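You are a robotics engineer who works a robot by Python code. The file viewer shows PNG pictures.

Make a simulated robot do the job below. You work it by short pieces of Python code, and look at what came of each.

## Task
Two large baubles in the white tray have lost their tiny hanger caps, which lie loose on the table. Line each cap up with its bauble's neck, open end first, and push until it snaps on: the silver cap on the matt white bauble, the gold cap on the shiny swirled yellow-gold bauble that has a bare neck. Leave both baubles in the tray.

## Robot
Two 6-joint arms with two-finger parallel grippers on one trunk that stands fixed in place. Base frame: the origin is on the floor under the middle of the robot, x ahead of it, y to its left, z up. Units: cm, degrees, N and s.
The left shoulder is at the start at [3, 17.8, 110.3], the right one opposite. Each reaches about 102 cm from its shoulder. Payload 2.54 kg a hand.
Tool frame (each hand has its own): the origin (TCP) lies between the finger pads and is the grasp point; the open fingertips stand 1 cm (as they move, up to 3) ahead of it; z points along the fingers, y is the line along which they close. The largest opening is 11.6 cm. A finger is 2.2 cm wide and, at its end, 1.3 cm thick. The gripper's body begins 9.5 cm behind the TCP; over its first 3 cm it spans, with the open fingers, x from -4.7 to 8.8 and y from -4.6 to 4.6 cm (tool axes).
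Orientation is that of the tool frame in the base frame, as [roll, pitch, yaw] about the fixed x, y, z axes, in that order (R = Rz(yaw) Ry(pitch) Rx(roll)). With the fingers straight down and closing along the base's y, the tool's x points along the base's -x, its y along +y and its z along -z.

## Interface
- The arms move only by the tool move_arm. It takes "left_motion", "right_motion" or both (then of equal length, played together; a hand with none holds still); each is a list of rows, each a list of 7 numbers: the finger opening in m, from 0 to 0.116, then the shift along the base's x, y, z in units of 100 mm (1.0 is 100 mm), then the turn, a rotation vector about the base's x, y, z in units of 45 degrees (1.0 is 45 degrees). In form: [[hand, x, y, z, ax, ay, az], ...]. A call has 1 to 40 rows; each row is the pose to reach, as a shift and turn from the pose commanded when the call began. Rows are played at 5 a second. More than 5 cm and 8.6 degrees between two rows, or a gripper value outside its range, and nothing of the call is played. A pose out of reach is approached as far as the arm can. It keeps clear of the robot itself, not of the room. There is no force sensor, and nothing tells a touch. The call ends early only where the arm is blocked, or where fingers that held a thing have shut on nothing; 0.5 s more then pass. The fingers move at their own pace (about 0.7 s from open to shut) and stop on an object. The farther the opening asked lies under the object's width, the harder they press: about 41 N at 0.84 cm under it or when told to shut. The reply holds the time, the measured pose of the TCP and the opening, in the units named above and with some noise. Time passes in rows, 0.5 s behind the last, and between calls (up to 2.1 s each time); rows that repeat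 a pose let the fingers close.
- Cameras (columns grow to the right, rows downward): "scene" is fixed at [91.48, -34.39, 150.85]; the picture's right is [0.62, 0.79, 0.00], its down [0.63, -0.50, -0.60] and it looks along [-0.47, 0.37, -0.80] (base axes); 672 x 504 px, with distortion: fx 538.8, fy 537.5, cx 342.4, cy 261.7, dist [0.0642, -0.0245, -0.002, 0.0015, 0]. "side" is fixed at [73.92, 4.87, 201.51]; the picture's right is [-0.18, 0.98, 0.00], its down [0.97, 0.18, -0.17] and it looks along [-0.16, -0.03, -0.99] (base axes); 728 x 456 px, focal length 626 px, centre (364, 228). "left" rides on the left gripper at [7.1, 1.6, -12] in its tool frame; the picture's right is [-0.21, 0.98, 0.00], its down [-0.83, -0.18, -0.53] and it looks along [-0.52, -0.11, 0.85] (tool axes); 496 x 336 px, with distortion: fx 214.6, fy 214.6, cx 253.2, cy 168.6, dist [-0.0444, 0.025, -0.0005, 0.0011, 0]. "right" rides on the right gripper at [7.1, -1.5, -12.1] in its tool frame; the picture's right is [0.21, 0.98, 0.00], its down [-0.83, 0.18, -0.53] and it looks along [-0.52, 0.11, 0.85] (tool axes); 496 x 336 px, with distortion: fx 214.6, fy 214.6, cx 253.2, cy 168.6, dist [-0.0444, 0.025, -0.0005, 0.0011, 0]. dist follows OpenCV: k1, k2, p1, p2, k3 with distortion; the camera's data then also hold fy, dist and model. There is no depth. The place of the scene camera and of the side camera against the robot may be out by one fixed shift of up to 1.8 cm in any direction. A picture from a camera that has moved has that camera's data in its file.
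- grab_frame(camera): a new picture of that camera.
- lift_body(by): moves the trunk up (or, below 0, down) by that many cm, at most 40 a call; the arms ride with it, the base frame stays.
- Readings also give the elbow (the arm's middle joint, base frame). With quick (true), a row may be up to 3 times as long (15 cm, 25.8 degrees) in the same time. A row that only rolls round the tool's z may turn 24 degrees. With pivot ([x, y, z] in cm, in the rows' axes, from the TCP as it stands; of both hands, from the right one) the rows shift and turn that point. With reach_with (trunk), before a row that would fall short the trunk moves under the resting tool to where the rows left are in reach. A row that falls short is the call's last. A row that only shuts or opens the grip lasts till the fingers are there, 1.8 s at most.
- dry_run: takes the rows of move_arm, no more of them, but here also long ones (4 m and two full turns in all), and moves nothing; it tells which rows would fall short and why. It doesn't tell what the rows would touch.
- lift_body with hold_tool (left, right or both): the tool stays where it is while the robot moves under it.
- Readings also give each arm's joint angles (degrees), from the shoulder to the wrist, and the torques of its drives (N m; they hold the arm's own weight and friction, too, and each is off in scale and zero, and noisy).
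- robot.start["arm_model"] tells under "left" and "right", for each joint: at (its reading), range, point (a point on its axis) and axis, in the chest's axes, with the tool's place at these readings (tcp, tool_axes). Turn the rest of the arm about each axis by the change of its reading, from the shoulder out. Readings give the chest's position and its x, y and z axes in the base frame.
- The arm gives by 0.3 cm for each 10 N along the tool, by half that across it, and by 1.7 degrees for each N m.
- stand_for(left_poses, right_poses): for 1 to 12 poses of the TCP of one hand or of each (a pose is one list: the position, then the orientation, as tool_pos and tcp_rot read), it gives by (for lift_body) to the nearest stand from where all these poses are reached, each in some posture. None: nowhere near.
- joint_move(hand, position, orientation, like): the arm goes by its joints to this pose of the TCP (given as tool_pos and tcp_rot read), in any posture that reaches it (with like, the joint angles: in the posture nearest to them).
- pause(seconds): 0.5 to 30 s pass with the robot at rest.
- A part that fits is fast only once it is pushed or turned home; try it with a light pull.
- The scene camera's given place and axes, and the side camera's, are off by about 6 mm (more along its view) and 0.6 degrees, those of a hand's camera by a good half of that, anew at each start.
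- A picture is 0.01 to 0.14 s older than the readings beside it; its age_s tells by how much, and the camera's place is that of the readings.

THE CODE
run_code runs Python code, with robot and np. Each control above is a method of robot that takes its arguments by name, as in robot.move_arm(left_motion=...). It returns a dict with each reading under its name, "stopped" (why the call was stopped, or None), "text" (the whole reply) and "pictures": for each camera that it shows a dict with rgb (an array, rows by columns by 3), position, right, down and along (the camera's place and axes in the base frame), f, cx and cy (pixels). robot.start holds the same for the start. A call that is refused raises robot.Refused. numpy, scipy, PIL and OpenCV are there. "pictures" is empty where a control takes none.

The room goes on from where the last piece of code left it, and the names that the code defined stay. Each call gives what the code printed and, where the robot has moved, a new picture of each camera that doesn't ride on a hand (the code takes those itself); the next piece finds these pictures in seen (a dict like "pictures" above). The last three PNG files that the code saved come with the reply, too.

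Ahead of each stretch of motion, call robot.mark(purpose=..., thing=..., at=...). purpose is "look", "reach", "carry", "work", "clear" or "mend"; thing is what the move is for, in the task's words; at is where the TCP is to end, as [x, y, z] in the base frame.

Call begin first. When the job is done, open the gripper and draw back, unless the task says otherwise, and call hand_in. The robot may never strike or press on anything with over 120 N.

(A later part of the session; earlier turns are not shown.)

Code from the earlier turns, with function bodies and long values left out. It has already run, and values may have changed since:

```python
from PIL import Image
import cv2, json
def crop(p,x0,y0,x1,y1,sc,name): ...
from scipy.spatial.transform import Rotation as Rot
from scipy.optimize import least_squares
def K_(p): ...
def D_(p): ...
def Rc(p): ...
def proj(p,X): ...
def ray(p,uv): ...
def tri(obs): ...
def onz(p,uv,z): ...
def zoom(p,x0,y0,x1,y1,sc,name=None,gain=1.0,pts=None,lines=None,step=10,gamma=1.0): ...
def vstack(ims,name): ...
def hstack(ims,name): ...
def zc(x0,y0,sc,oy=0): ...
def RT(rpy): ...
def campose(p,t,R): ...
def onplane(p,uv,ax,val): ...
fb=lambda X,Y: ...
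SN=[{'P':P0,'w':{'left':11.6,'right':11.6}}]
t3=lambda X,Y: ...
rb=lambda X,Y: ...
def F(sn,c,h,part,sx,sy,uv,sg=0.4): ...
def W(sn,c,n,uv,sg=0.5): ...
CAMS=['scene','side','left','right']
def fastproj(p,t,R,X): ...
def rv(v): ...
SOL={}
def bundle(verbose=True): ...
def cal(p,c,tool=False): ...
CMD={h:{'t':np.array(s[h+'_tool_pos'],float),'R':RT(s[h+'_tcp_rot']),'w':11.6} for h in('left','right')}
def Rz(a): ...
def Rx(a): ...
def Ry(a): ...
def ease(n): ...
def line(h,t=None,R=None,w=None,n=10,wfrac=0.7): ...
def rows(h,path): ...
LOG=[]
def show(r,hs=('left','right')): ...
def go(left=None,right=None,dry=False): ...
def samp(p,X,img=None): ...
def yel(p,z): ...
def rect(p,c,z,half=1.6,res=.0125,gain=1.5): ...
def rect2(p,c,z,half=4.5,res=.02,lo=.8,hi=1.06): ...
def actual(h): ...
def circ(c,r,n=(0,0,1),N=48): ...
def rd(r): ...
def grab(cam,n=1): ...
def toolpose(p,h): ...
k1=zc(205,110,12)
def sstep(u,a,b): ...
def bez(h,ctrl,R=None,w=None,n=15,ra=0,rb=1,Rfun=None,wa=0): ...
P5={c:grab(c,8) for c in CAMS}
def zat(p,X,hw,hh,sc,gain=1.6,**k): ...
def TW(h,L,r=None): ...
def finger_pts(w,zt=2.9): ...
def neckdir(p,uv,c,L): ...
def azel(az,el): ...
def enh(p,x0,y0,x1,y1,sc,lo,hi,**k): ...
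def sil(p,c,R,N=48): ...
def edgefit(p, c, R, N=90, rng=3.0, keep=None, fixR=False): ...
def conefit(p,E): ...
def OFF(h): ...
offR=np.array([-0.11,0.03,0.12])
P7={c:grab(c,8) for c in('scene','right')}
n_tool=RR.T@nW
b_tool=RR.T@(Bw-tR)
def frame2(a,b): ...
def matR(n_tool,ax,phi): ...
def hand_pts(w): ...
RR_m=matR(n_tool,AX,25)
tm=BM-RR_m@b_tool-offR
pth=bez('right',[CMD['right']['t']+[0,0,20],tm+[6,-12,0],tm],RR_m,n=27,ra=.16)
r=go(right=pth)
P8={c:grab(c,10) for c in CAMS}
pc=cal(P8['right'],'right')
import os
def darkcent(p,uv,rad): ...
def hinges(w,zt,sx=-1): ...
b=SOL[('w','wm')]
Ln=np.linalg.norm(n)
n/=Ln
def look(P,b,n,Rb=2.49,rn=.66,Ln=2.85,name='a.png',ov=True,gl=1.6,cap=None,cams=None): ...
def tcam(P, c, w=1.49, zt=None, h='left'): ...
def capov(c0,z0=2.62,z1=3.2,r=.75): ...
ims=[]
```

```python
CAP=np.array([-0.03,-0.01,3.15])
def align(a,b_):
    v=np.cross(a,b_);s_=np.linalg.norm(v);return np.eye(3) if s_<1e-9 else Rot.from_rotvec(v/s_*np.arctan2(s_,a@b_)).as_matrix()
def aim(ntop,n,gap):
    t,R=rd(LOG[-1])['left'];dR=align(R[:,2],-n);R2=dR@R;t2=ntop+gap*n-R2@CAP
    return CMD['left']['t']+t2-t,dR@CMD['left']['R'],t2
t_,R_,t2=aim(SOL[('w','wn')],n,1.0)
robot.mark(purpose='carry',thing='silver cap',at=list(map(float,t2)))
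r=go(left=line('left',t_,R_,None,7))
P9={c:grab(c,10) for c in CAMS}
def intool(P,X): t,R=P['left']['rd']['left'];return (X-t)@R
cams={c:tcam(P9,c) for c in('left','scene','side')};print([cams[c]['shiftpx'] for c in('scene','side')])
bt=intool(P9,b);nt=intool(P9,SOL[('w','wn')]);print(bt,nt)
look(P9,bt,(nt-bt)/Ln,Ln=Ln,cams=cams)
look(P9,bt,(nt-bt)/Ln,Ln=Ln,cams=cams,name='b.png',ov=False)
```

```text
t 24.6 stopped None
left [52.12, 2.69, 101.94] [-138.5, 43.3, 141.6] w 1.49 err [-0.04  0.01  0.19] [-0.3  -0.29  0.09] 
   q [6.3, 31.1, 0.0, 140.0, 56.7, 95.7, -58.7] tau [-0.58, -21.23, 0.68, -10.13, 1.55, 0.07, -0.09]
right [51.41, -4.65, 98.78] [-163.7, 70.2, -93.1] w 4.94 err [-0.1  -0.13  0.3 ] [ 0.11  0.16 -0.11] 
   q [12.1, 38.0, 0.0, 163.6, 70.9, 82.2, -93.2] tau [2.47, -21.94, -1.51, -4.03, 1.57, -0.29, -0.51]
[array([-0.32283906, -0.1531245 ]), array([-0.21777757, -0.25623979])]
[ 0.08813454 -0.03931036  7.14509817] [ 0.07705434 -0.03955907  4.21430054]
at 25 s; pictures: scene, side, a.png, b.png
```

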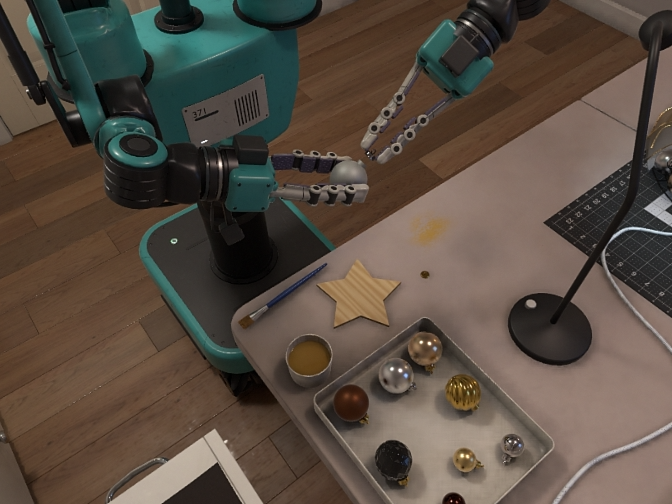

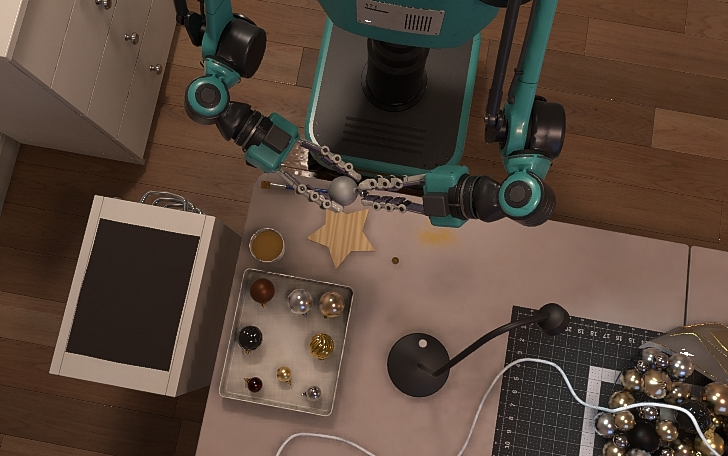

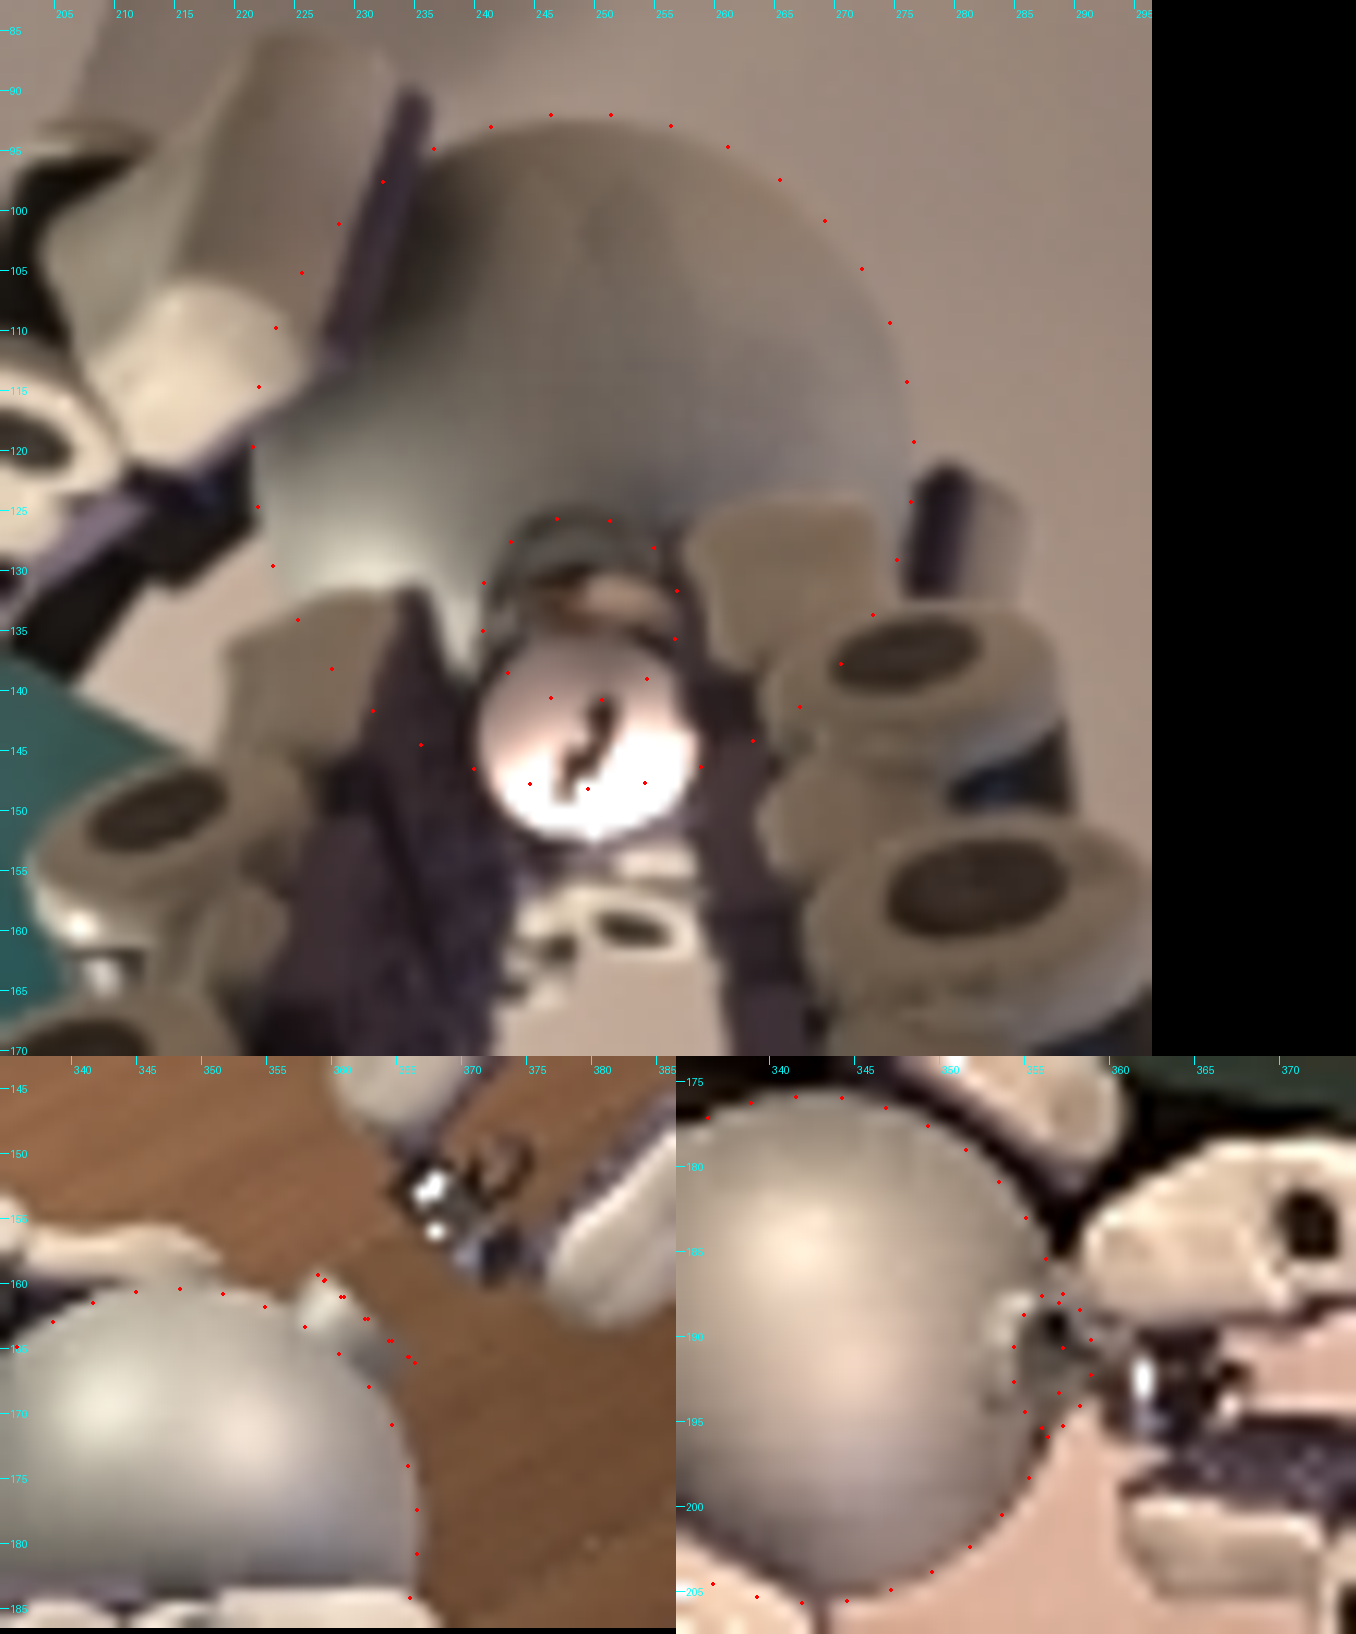

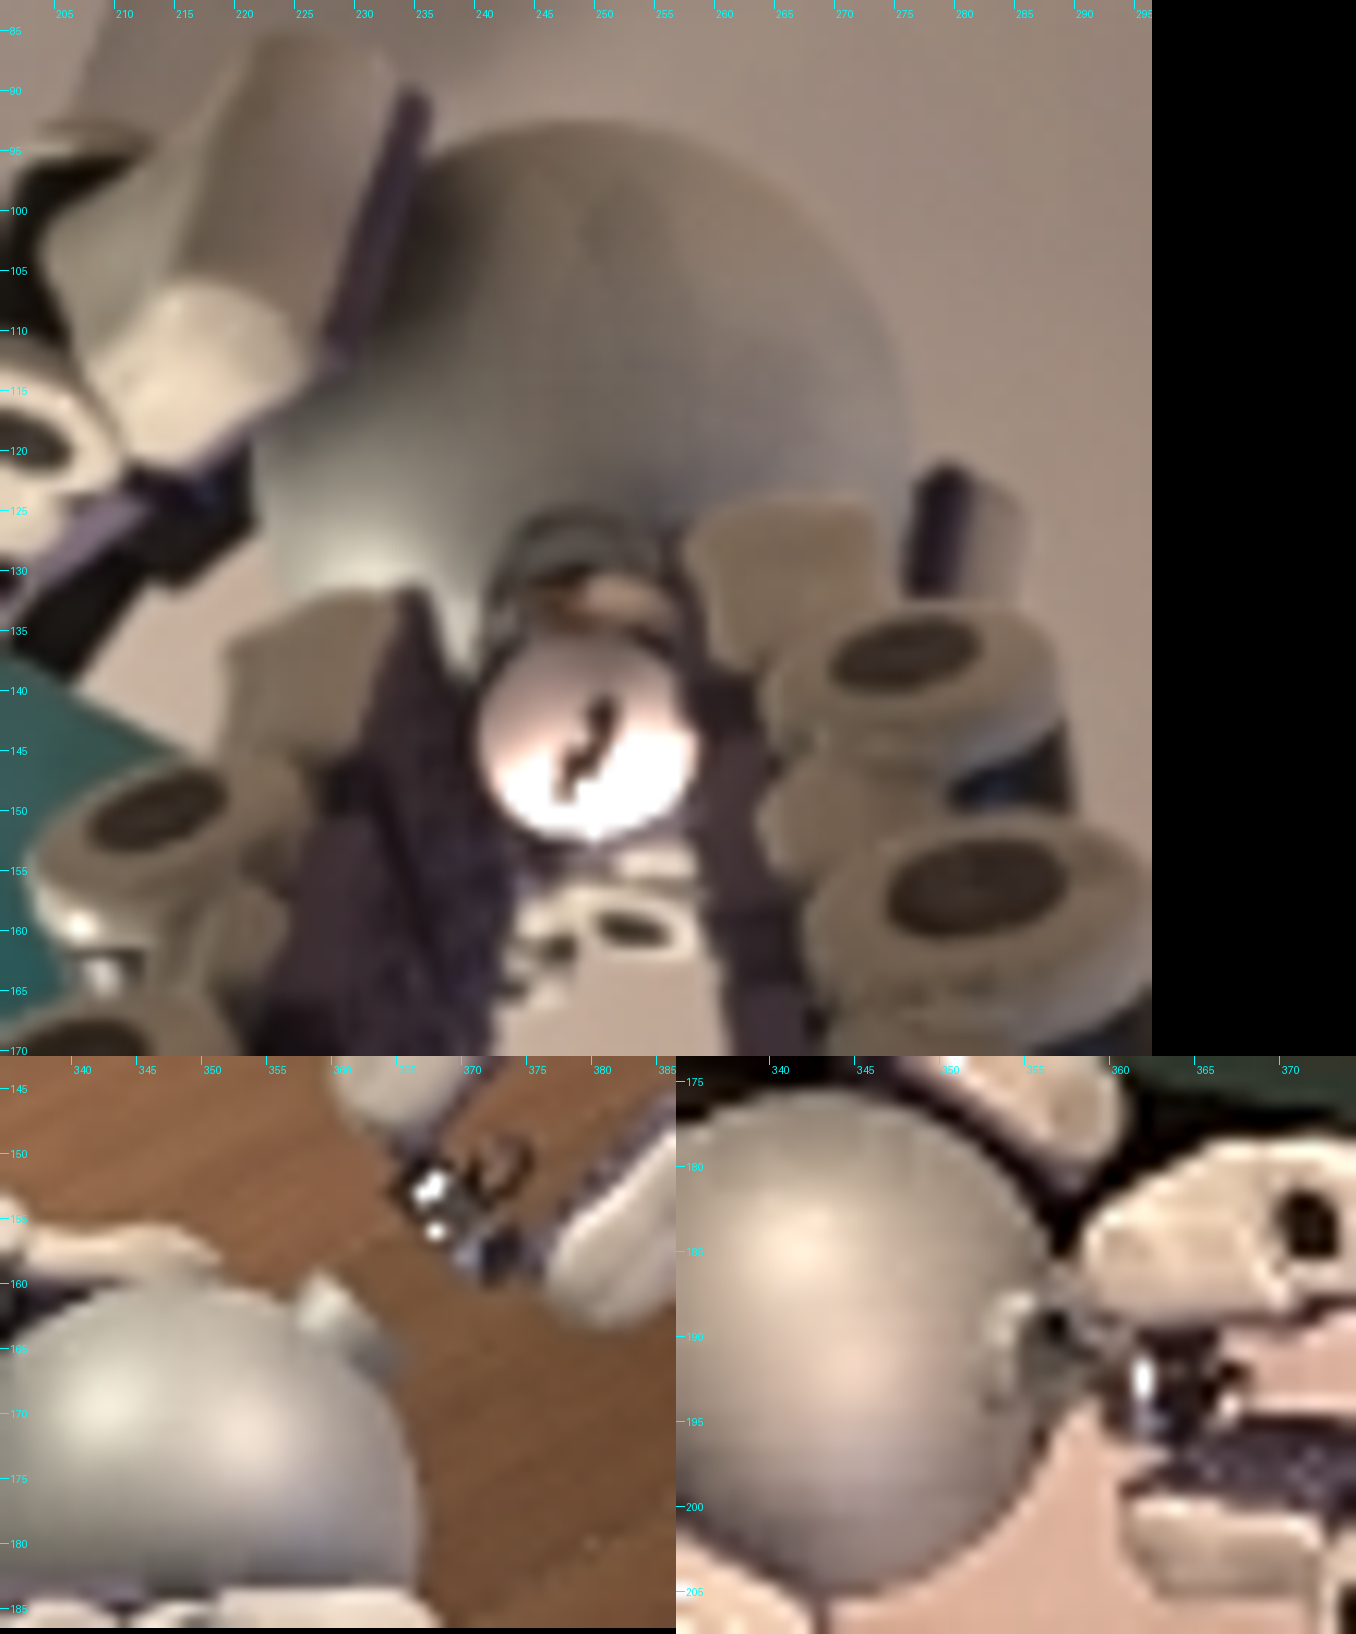

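```python
def ballfit(cams,b0,R0,keeps={},rng=2.0,verbose=True):
    b0=np.array(b0,float)
    for it in range(2):
        E={c:edgefit(p,b0,R0,N=120,keep=keeps.get(c),rng=rng) for c,p in cams.items()};Dd={c:ray(cams[c],E[c]) for c in cams}
        def f(x):
            o=[]
            for c,p in cams.items():
                v=x[:3]-p['position'];D=np.linalg.norm(v);o.append((np.arccos(Dd[c]@v/D)-np.arcsin(x[3]/D))*p['f'])
            return np.concatenate(o)
        r=least_squares(f,np.r_[b0,R0],loss='soft_l1',f_scale=.4);r=least_squares(f,r.x,loss='cauchy',f_scale=.25);b0=r.x[:3]
    if verbose: print('ball',r.x.round(3),{c:len(E[c]) for c in E},np.median(np.abs(f(r.x))).round(2))
    return r.x[:3]
keeps={'left':lambda q:q[1]<130 and not(222<q[0]<237 and q[1]<120) and not(q[0]>270 and q[1]>122),'scene':lambda q:q[1]<181 and not(355<q[0]<366 and q[1]<169) and not(343<q[0]<353),'side':lambda q:not(q[0]>355 and 185<q[1]<197) and not(q[0]<343 and q[1]>198)}
bt9=ballfit(cams,bt,2.49,keeps)
ballfit({c:cams[c] for c in('left','scene')},bt,2.49,keeps);ballfit({c:cams[c] for c in('left','side')},bt,2.49,keeps);ballfit({c:cams[c] for c in('scene','side')},bt,2.49,keeps)
tR,RR=P8['right']['rd']['right'];b_tool=RR.T@(b-tR);n_tool=RR.T@n
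print('by readings',intool(P9,TW('right',b_tool)),'neck',bt9+nt-bt)
```

```text
ball [ 0.057 -0.077  7.052  2.497] {'left': 49, 'scene': 41, 'side': 84} 0.07
ball [ 0.047 -0.071  7.075  2.495] {'left': 49, 'scene': 41} 0.07
ball [ 0.05  -0.08   7.037  2.503] {'left': 49, 'side': 83} 0.07
ball [ 0.114 -0.061  7.086  2.507] {'scene': 41, 'side': 82} 0.1
by readings [ 0.00193639 -0.1620957   6.95856763] neck [ 0.04569016 -0.07727877  4.12121257]
at 25 s; pictures: none, as the robot has not moved
```

```python
def lmove(d,n=4,w=None,lat_first=True):
    c=CMD['left'];R=rd(LOG[-1])['left'][1];d=np.array(d,float);out=[]
    for i,u in enumerate(ease(n)):
        ul=min(1,2*(i+1)/n) if lat_first else u
        out.append((c['t']+R@(d*[ul,ul,u]),c['R'],c['w'] if w is None else w))
    return out
robot.mark(purpose='work',thing='silver cap',at=list(map(float,TW('left',[0.07,-0.065,1.55]))))
r=go(left=lmove([0.07,-0.065,1.35],5))
def check(b0,R0=2.49,keeps=keeps,name='a.png',gl=1.8):
    P={c:grab(c,10) for c in CAMS};cams={c:tcam(P,c) for c in('left','scene','side')}
    bt=ballfit(cams,b0,R0,keeps,rng=2.5);print('by readings',intool(P,TW('right',b_tool)).round(2))
    look(P,bt,np.array([0,0,-1.]),cams=cams,ov=False,name=name,gl=gl);return P,cams,bt
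P10,cams,bt=check([0,0,5.72])
```

```text
t 26.0 stopped None
left [51.99, 1.63, 101.17] [-138.7, 43.3, 141.5] w 1.49 err [-0.07  0.07  0.17] [-0.18 -0.38  0.12] 
   q [5.0, 31.8, 0.0, 141.3, 56.7, 94.6, -58.1] tau [-2.06, -20.78, 0.73, -9.01, 1.69, 0.21, 0.03]
right [51.48, -4.74, 98.53] [-163.8, 70.1, -93.1] w 4.94 err [-0.03 -0.22  0.05] [ 0.01  0.2  -0.02] 
   q [12.2, 38.0, 0.0, 163.6, 70.7, 82.3, -93.3] tau [1.53, -22.94, -1.8, -4.2, 2.05, -0.02, -0.55]
ball [-0.042 -0.01   5.843  2.497] {'left': 44, 'scene': 42, 'side': 83} 0.14
by readings [-0.03  0.03  5.86]
at 26 s; pictures: scene, side, a.png
```

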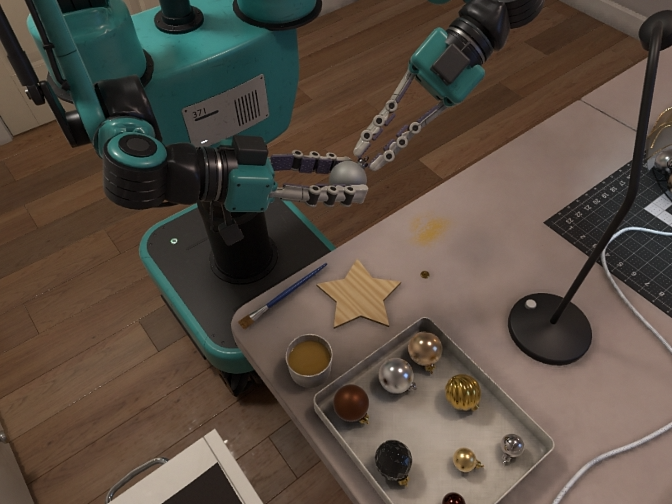

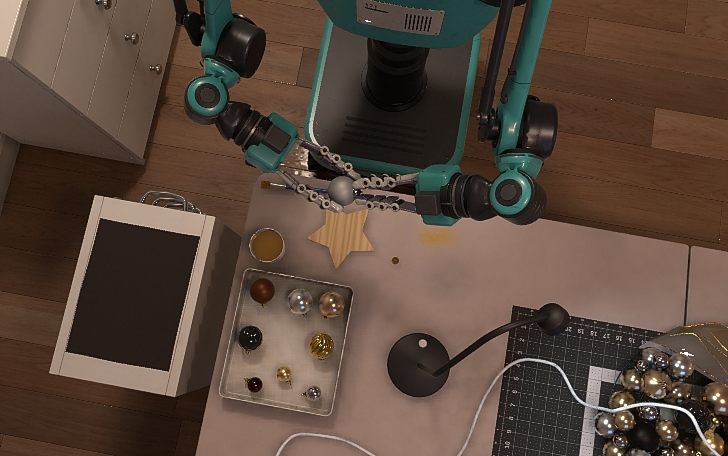

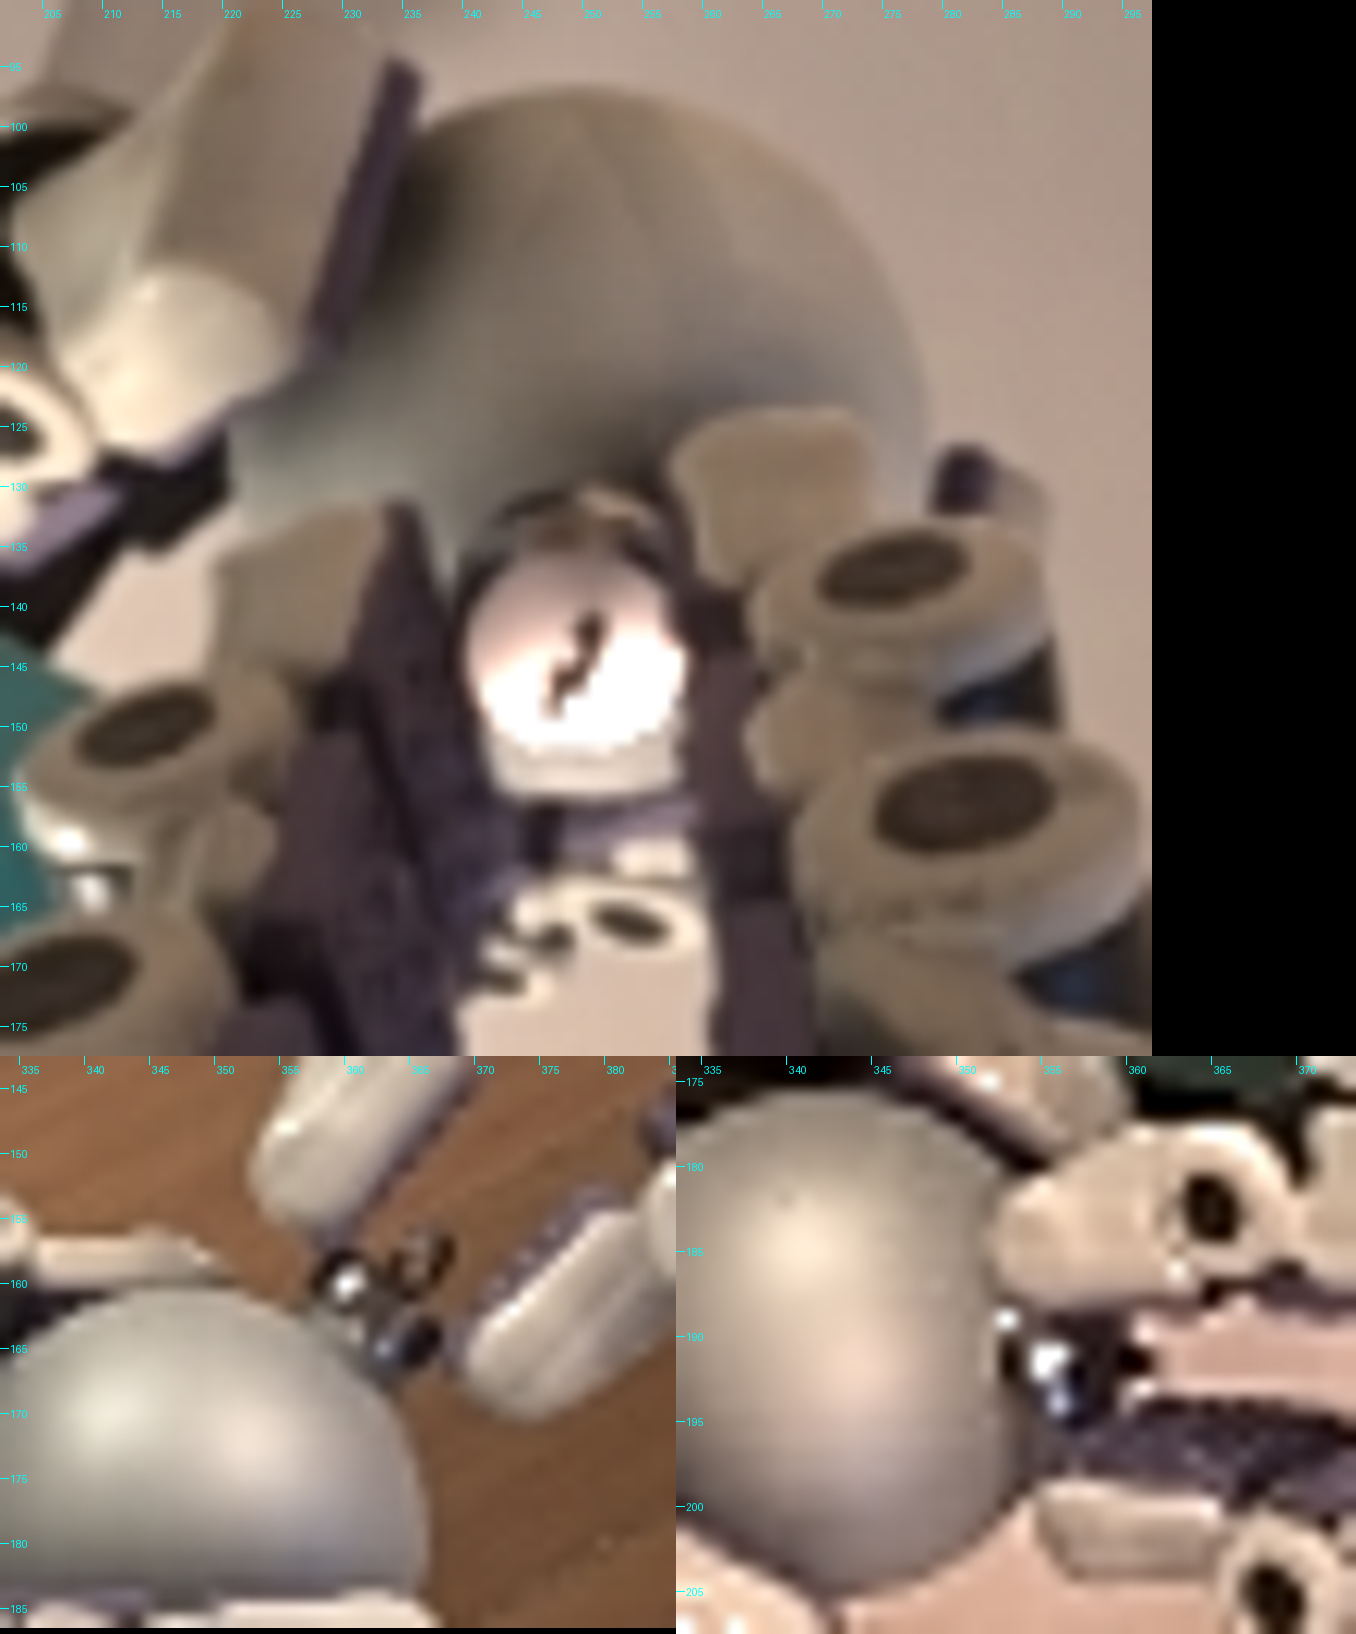

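```python
r=go(left=lmove([0,0,0.65],4))
P11,cams,bt=check([0,0,5.7])
```

```text
t 27.1 stopped None
left [51.95, 1.4, 101.0] [-138.7, 43.3, 141.7] w 1.49 err [-0.1   0.38  0.36] [-0.18 -0.38  0.32] 
   q [4.7, 32.0, 0.0, 141.7, 56.8, 94.3, -57.9] tau [-4.0, -20.0, 0.75, -7.46, 1.38, 0.5, 0.0]
right [51.45, -4.96, 98.55] [-163.8, 69.7, -93.1] w 4.94 err [-0.06 -0.44  0.07] [-0.39  0.22 -0.02] 
   q [12.4, 37.9, 0.0, 163.5, 70.4, 82.4, -93.4] tau [-0.18, -23.48, -1.73, -4.51, 3.09, -0.04, -0.41]
ball [-0.04  -0.078  5.745  2.498] {'left': 43, 'scene': 42, 'side': 85} 0.13
by readings [-0.15 -0.06  5.76]
at 27 s; pictures: scene, side, a.png
```

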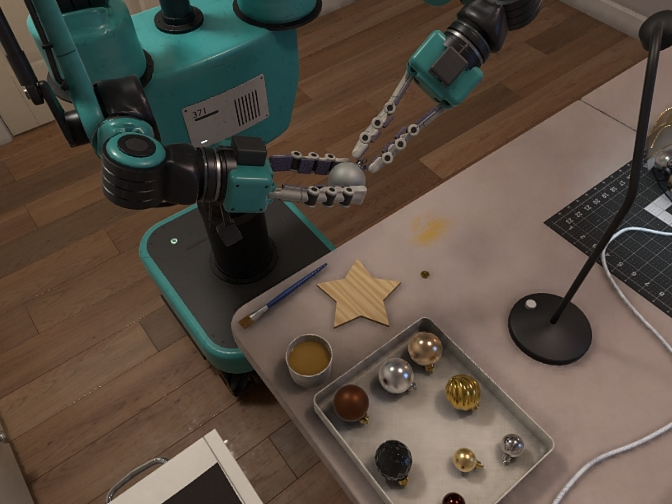

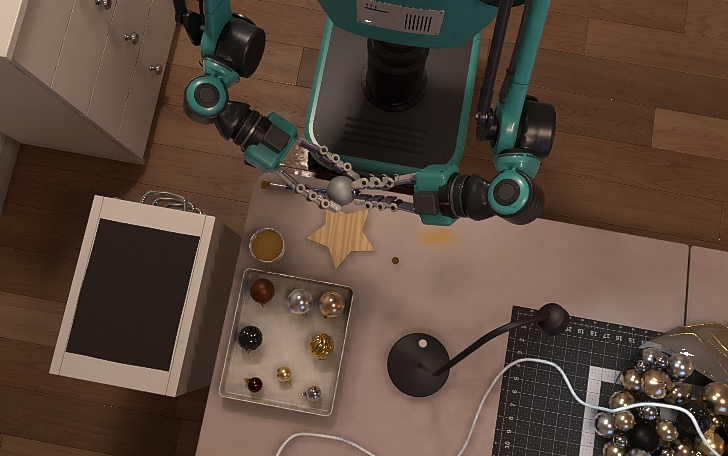

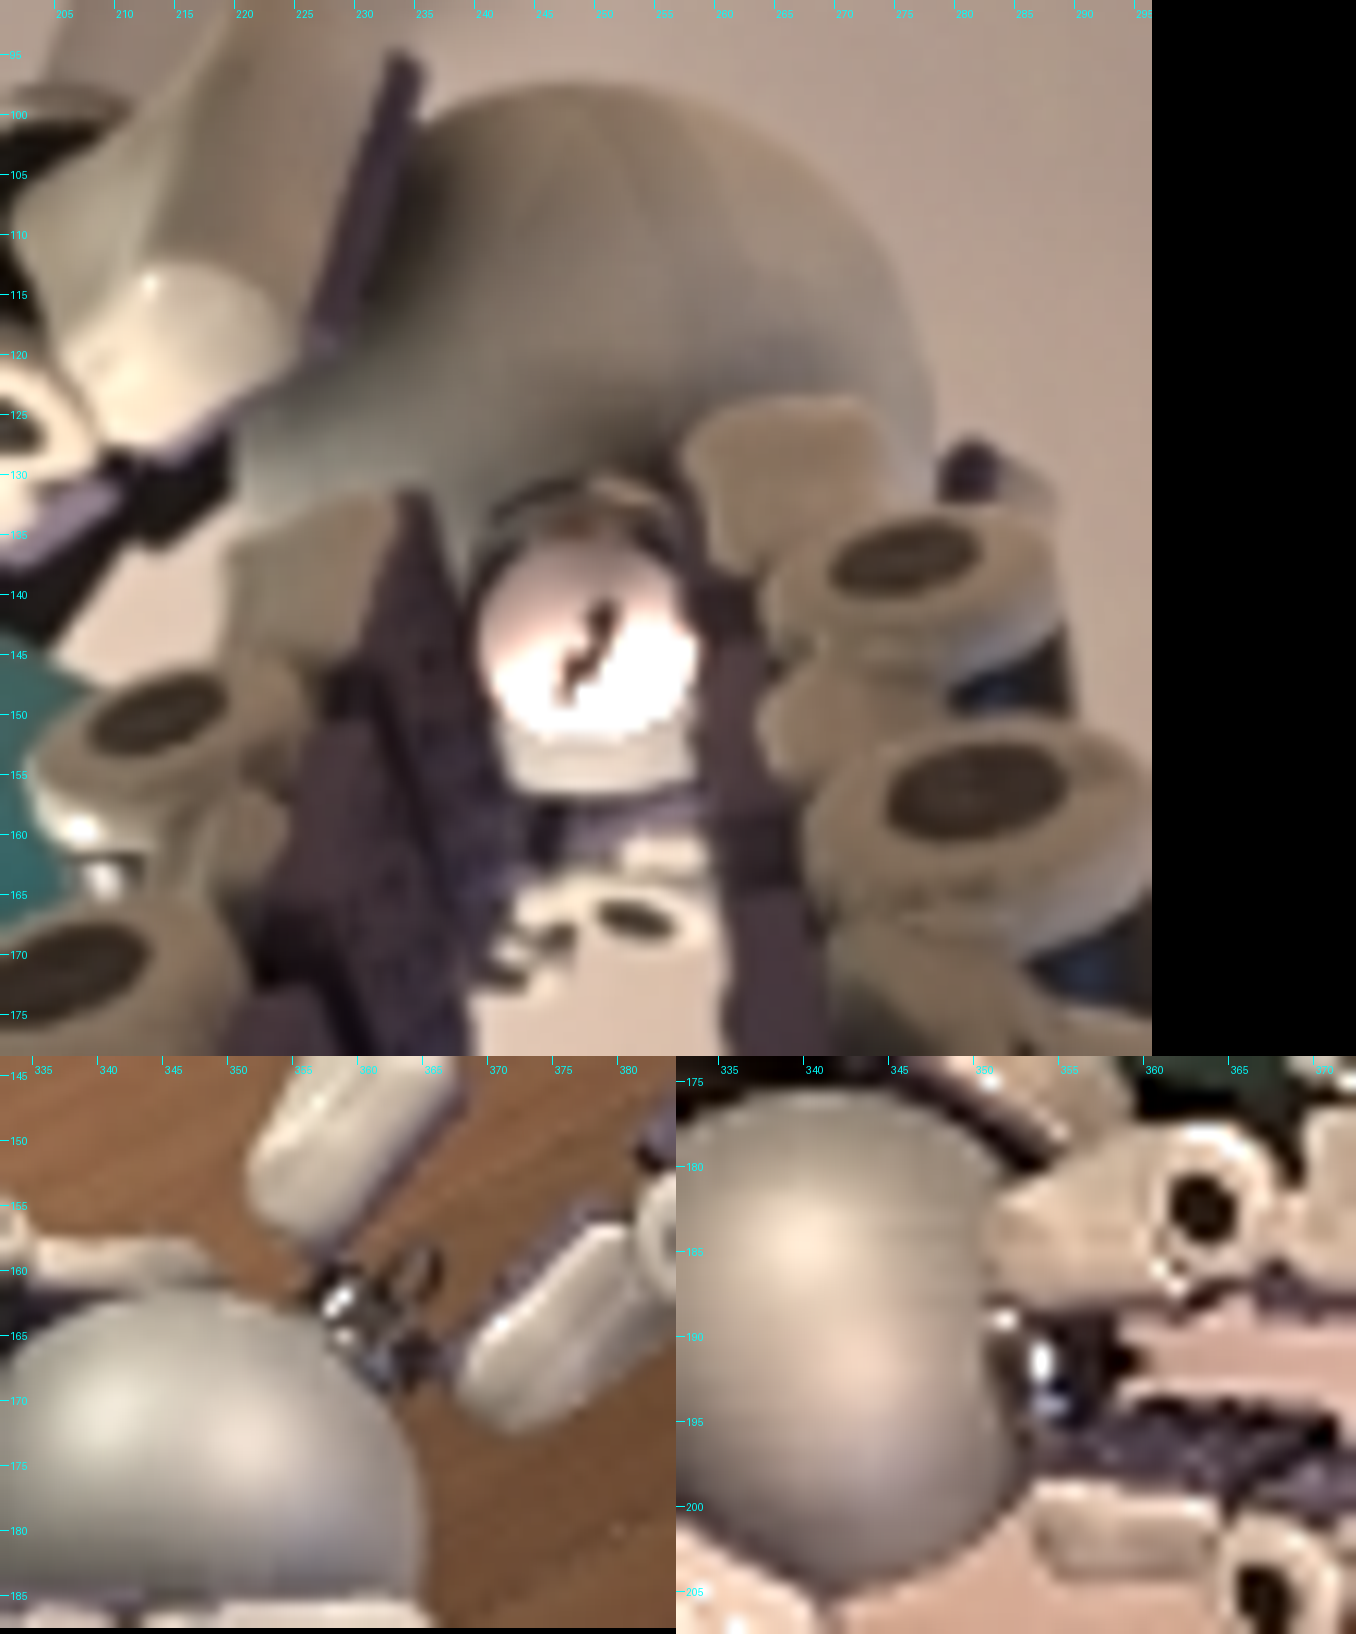

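```python
r=go(left=lmove([0,-0.06,0.5],3))
P12,cams,bt=check([0,0,5.7])
```

```text
t 28.0 stopped None
left [51.87, 0.99, 100.87] [-138.7, 43.2, 141.7] w 1.49 err [-0.13  0.41  0.47] [-0.12 -0.3   0.32] 
   q [4.4, 32.1, 0.0, 142.0, 56.7, 94.0, -57.7] tau [-6.04, -20.13, 0.66, -7.83, 1.54, 0.02, 0.03]
right [51.4, -5.09, 98.45] [-164.1, 69.6, -93.8] w 4.94 err [-0.11 -0.57 -0.03] [-0.48  0.33 -0.44] 
   q [12.5, 37.9, 0.0, 163.5, 70.3, 82.3, -93.3] tau [-2.17, -25.73, -1.78, -3.88, 3.67, 1.12, -0.49]
ball [-0.129 -0.005  5.753  2.501] {'left': 42, 'scene': 43, 'side': 92} 0.15
by readings [-0.07  0.05  5.51]
at 28 s; pictures: scene, side, a.png
```

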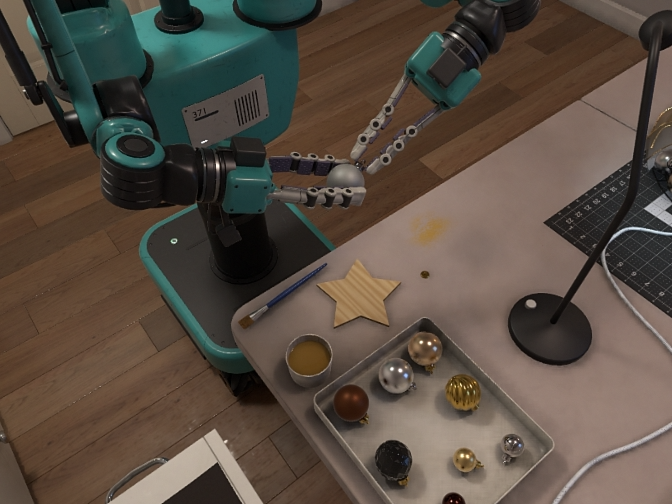

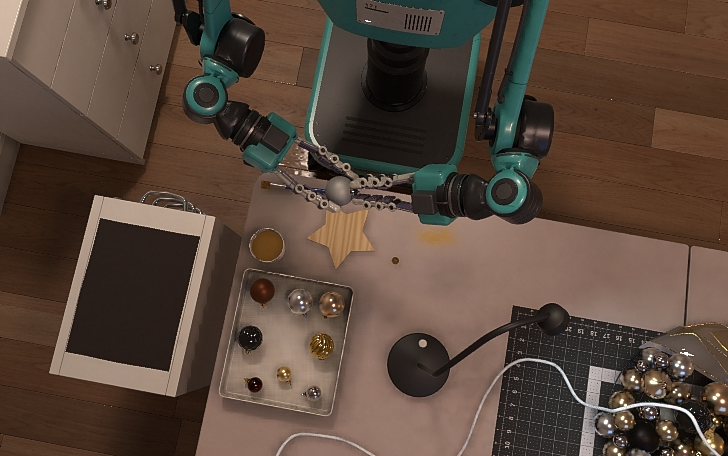

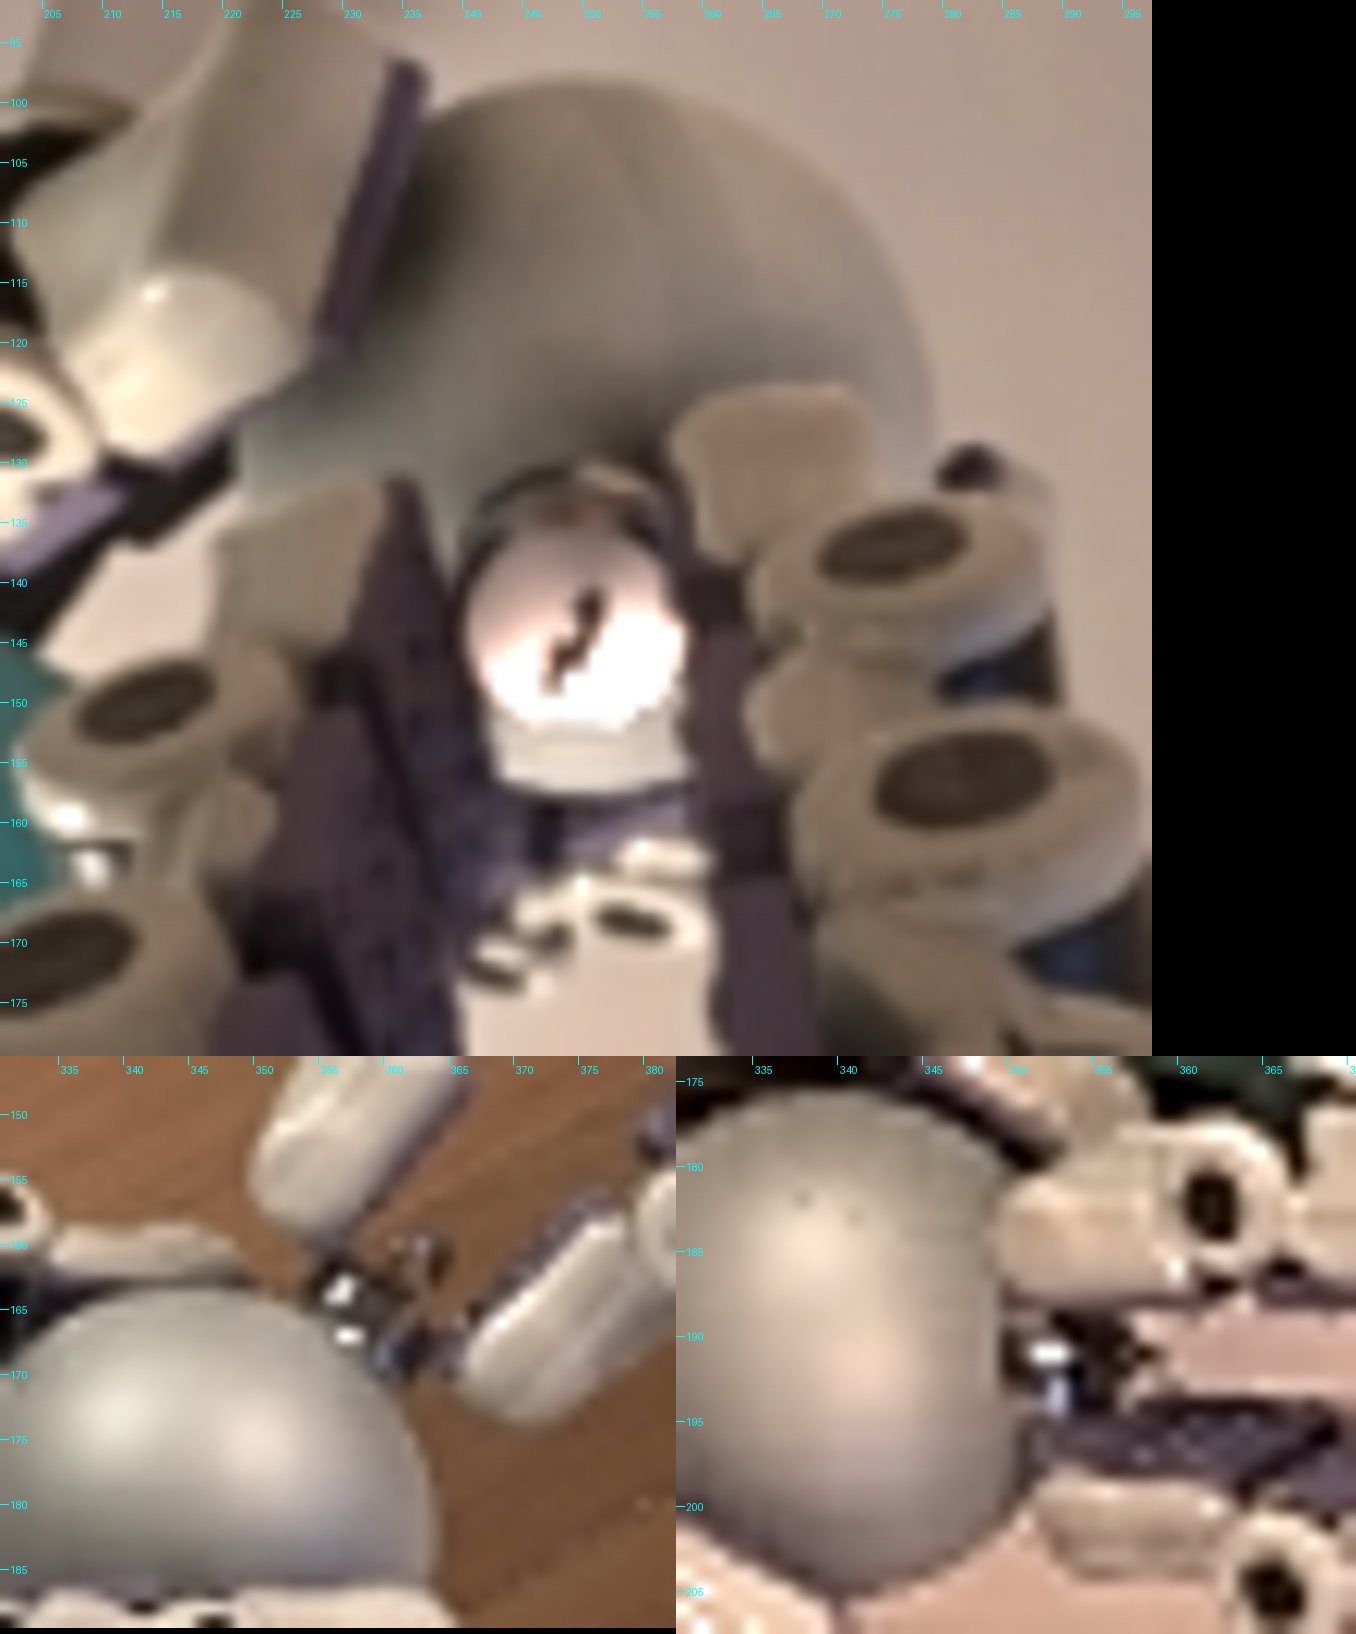

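```python
robot.mark(purpose='work',thing='silver cap',at=list(map(float,TW('left',[0,0,-0.8]))))
r=go(left=lmove([0,0.06,-1.47],5,lat_first=False))
P13,cams,bt=check([0,0,5.85])
```

```text
t 29.3 stopped None
left [51.98, 1.64, 101.22] [-138.8, 43.2, 141.2] w 1.49 err [-0.08 -0.19  0.05] [-0.06 -0.35 -0.11] 
   q [5.0, 31.8, 0.0, 141.2, 56.5, 94.7, -58.1] tau [2.11, -21.02, 0.5, -11.01, 2.05, -0.33, -0.07]
right [51.45, -4.57, 98.72] [-163.9, 70.4, -93.4] w 4.94 err [-0.06 -0.05  0.24] [ 0.31  0.22 -0.22] 
   q [12.0, 38.0, 0.0, 163.6, 71.1, 82.0, -93.0] tau [3.1, -21.57, -1.66, -3.59, 0.79, 0.17, -0.61]
ball [-0.11   0.039  5.733  2.496] {'left': 41, 'scene': 41, 'side': 83} 0.13
by readings [-0.07  0.01  5.65]
at 29 s; pictures: scene, side, a.png
```

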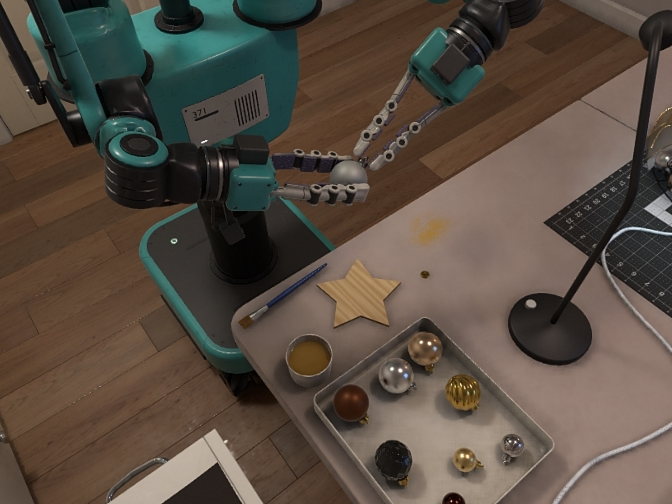

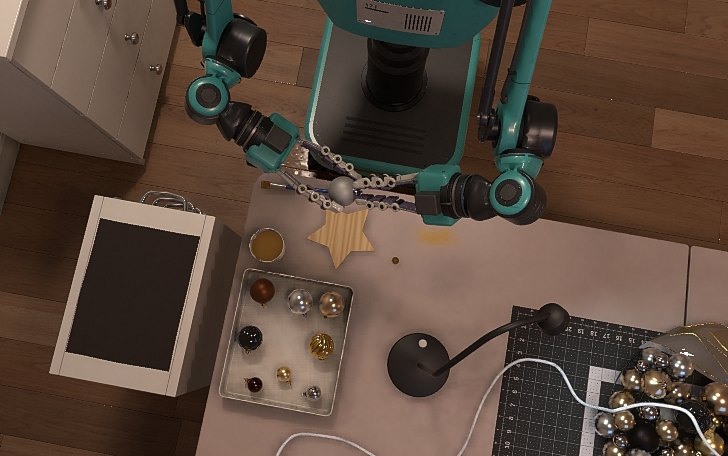

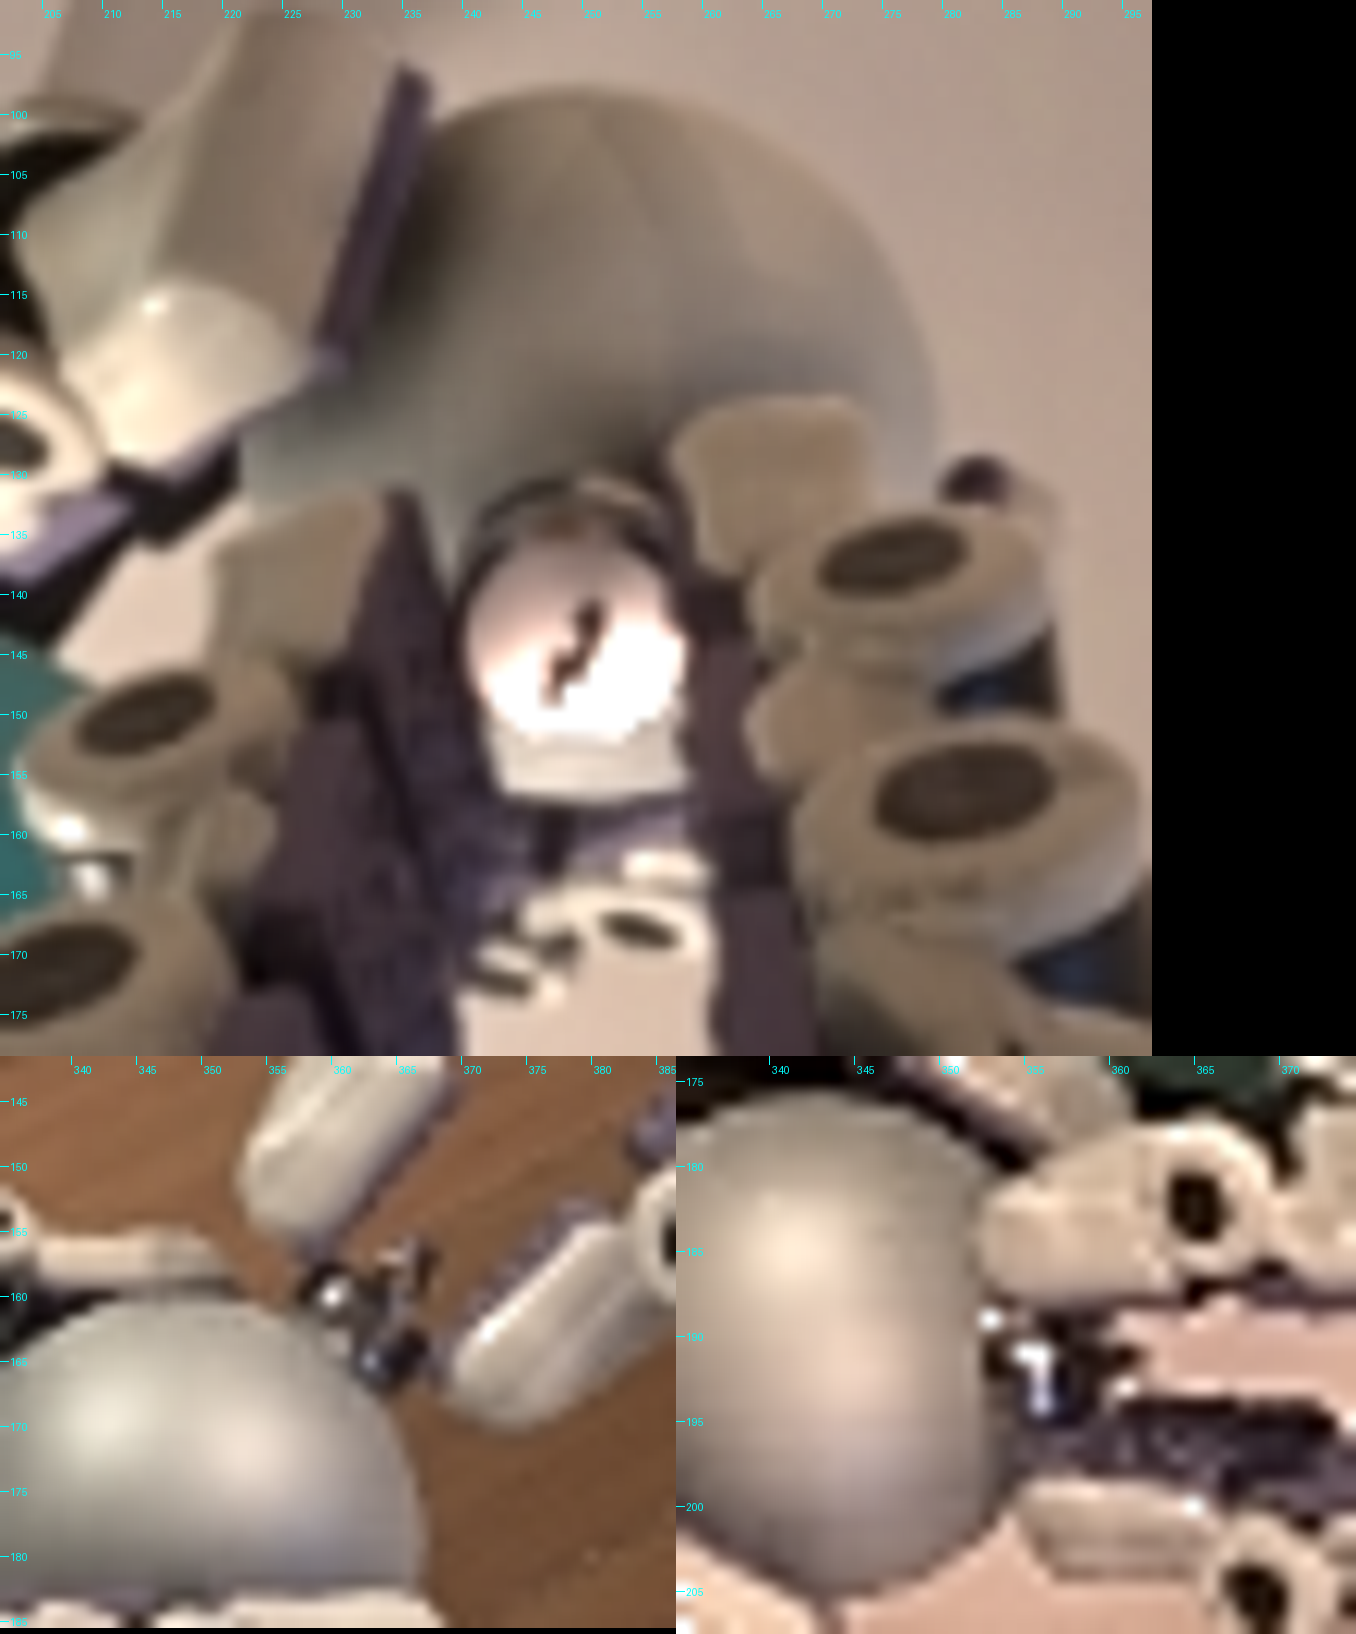

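```python
c=CMD['left']
robot.mark(purpose='clear',thing='silver cap',at=list(map(float,TW('left',[0,0,-6]))))
r=go(left=[(c['t'],c['R'],2.6)]+lmove([0,0,-6],6,w=2.6))
P14={c:grab(c,10) for c in CAMS}
b=TW('right',b_tool);n=rd(r)['right'][1]@n_tool
look(P14,b,n,ov=False)
for P in(P7,P8,P14):
    p=cal(P['right'],'right',True);uv,al,e=conefit(p,edgefit(p,b_tool,2.49));print(uv,al,p['position']+ray(p,uv)*2.495/np.sin(al))
print(n_tool)
```

```text
t 31.4 stopped None
left [51.99, 6.72, 104.64] [-138.7, 43.0, 141.3] w 2.57 err [-0.14 -0.13  0.17] [ 0.   -0.15 -0.08] 
   q [10.8, 28.3, 0.0, 134.9, 56.1, 99.6, -61.4] tau [0.31, -20.07, 0.82, -10.59, 1.63, 0.32, -0.02]
right [51.39, -4.67, 98.69] [-163.7, 70.1, -93.1] w 4.94 err [-0.12 -0.15  0.21] [ 0.01  0.16 -0.11] 
   q [12.1, 38.0, 0.0, 163.6, 70.8, 82.2, -93.2] tau [2.29, -22.63, -1.62, -4.22, 1.56, -0.31, -0.53]
[254.67682351 152.59127638] 0.16095908034009201 [0.07544637 0.00539691 1.58808175]
[254.82200526 152.96270629] 0.16071545825134764 [0.04398958 0.02340225 1.59611215]
[255.03442862 152.05005828] 0.16146851812095772 [0.13690526 0.01768475 1.56300514]
[-0.79849754  0.20144671  0.56729261]
at 31 s; pictures: scene, side, a.png
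```

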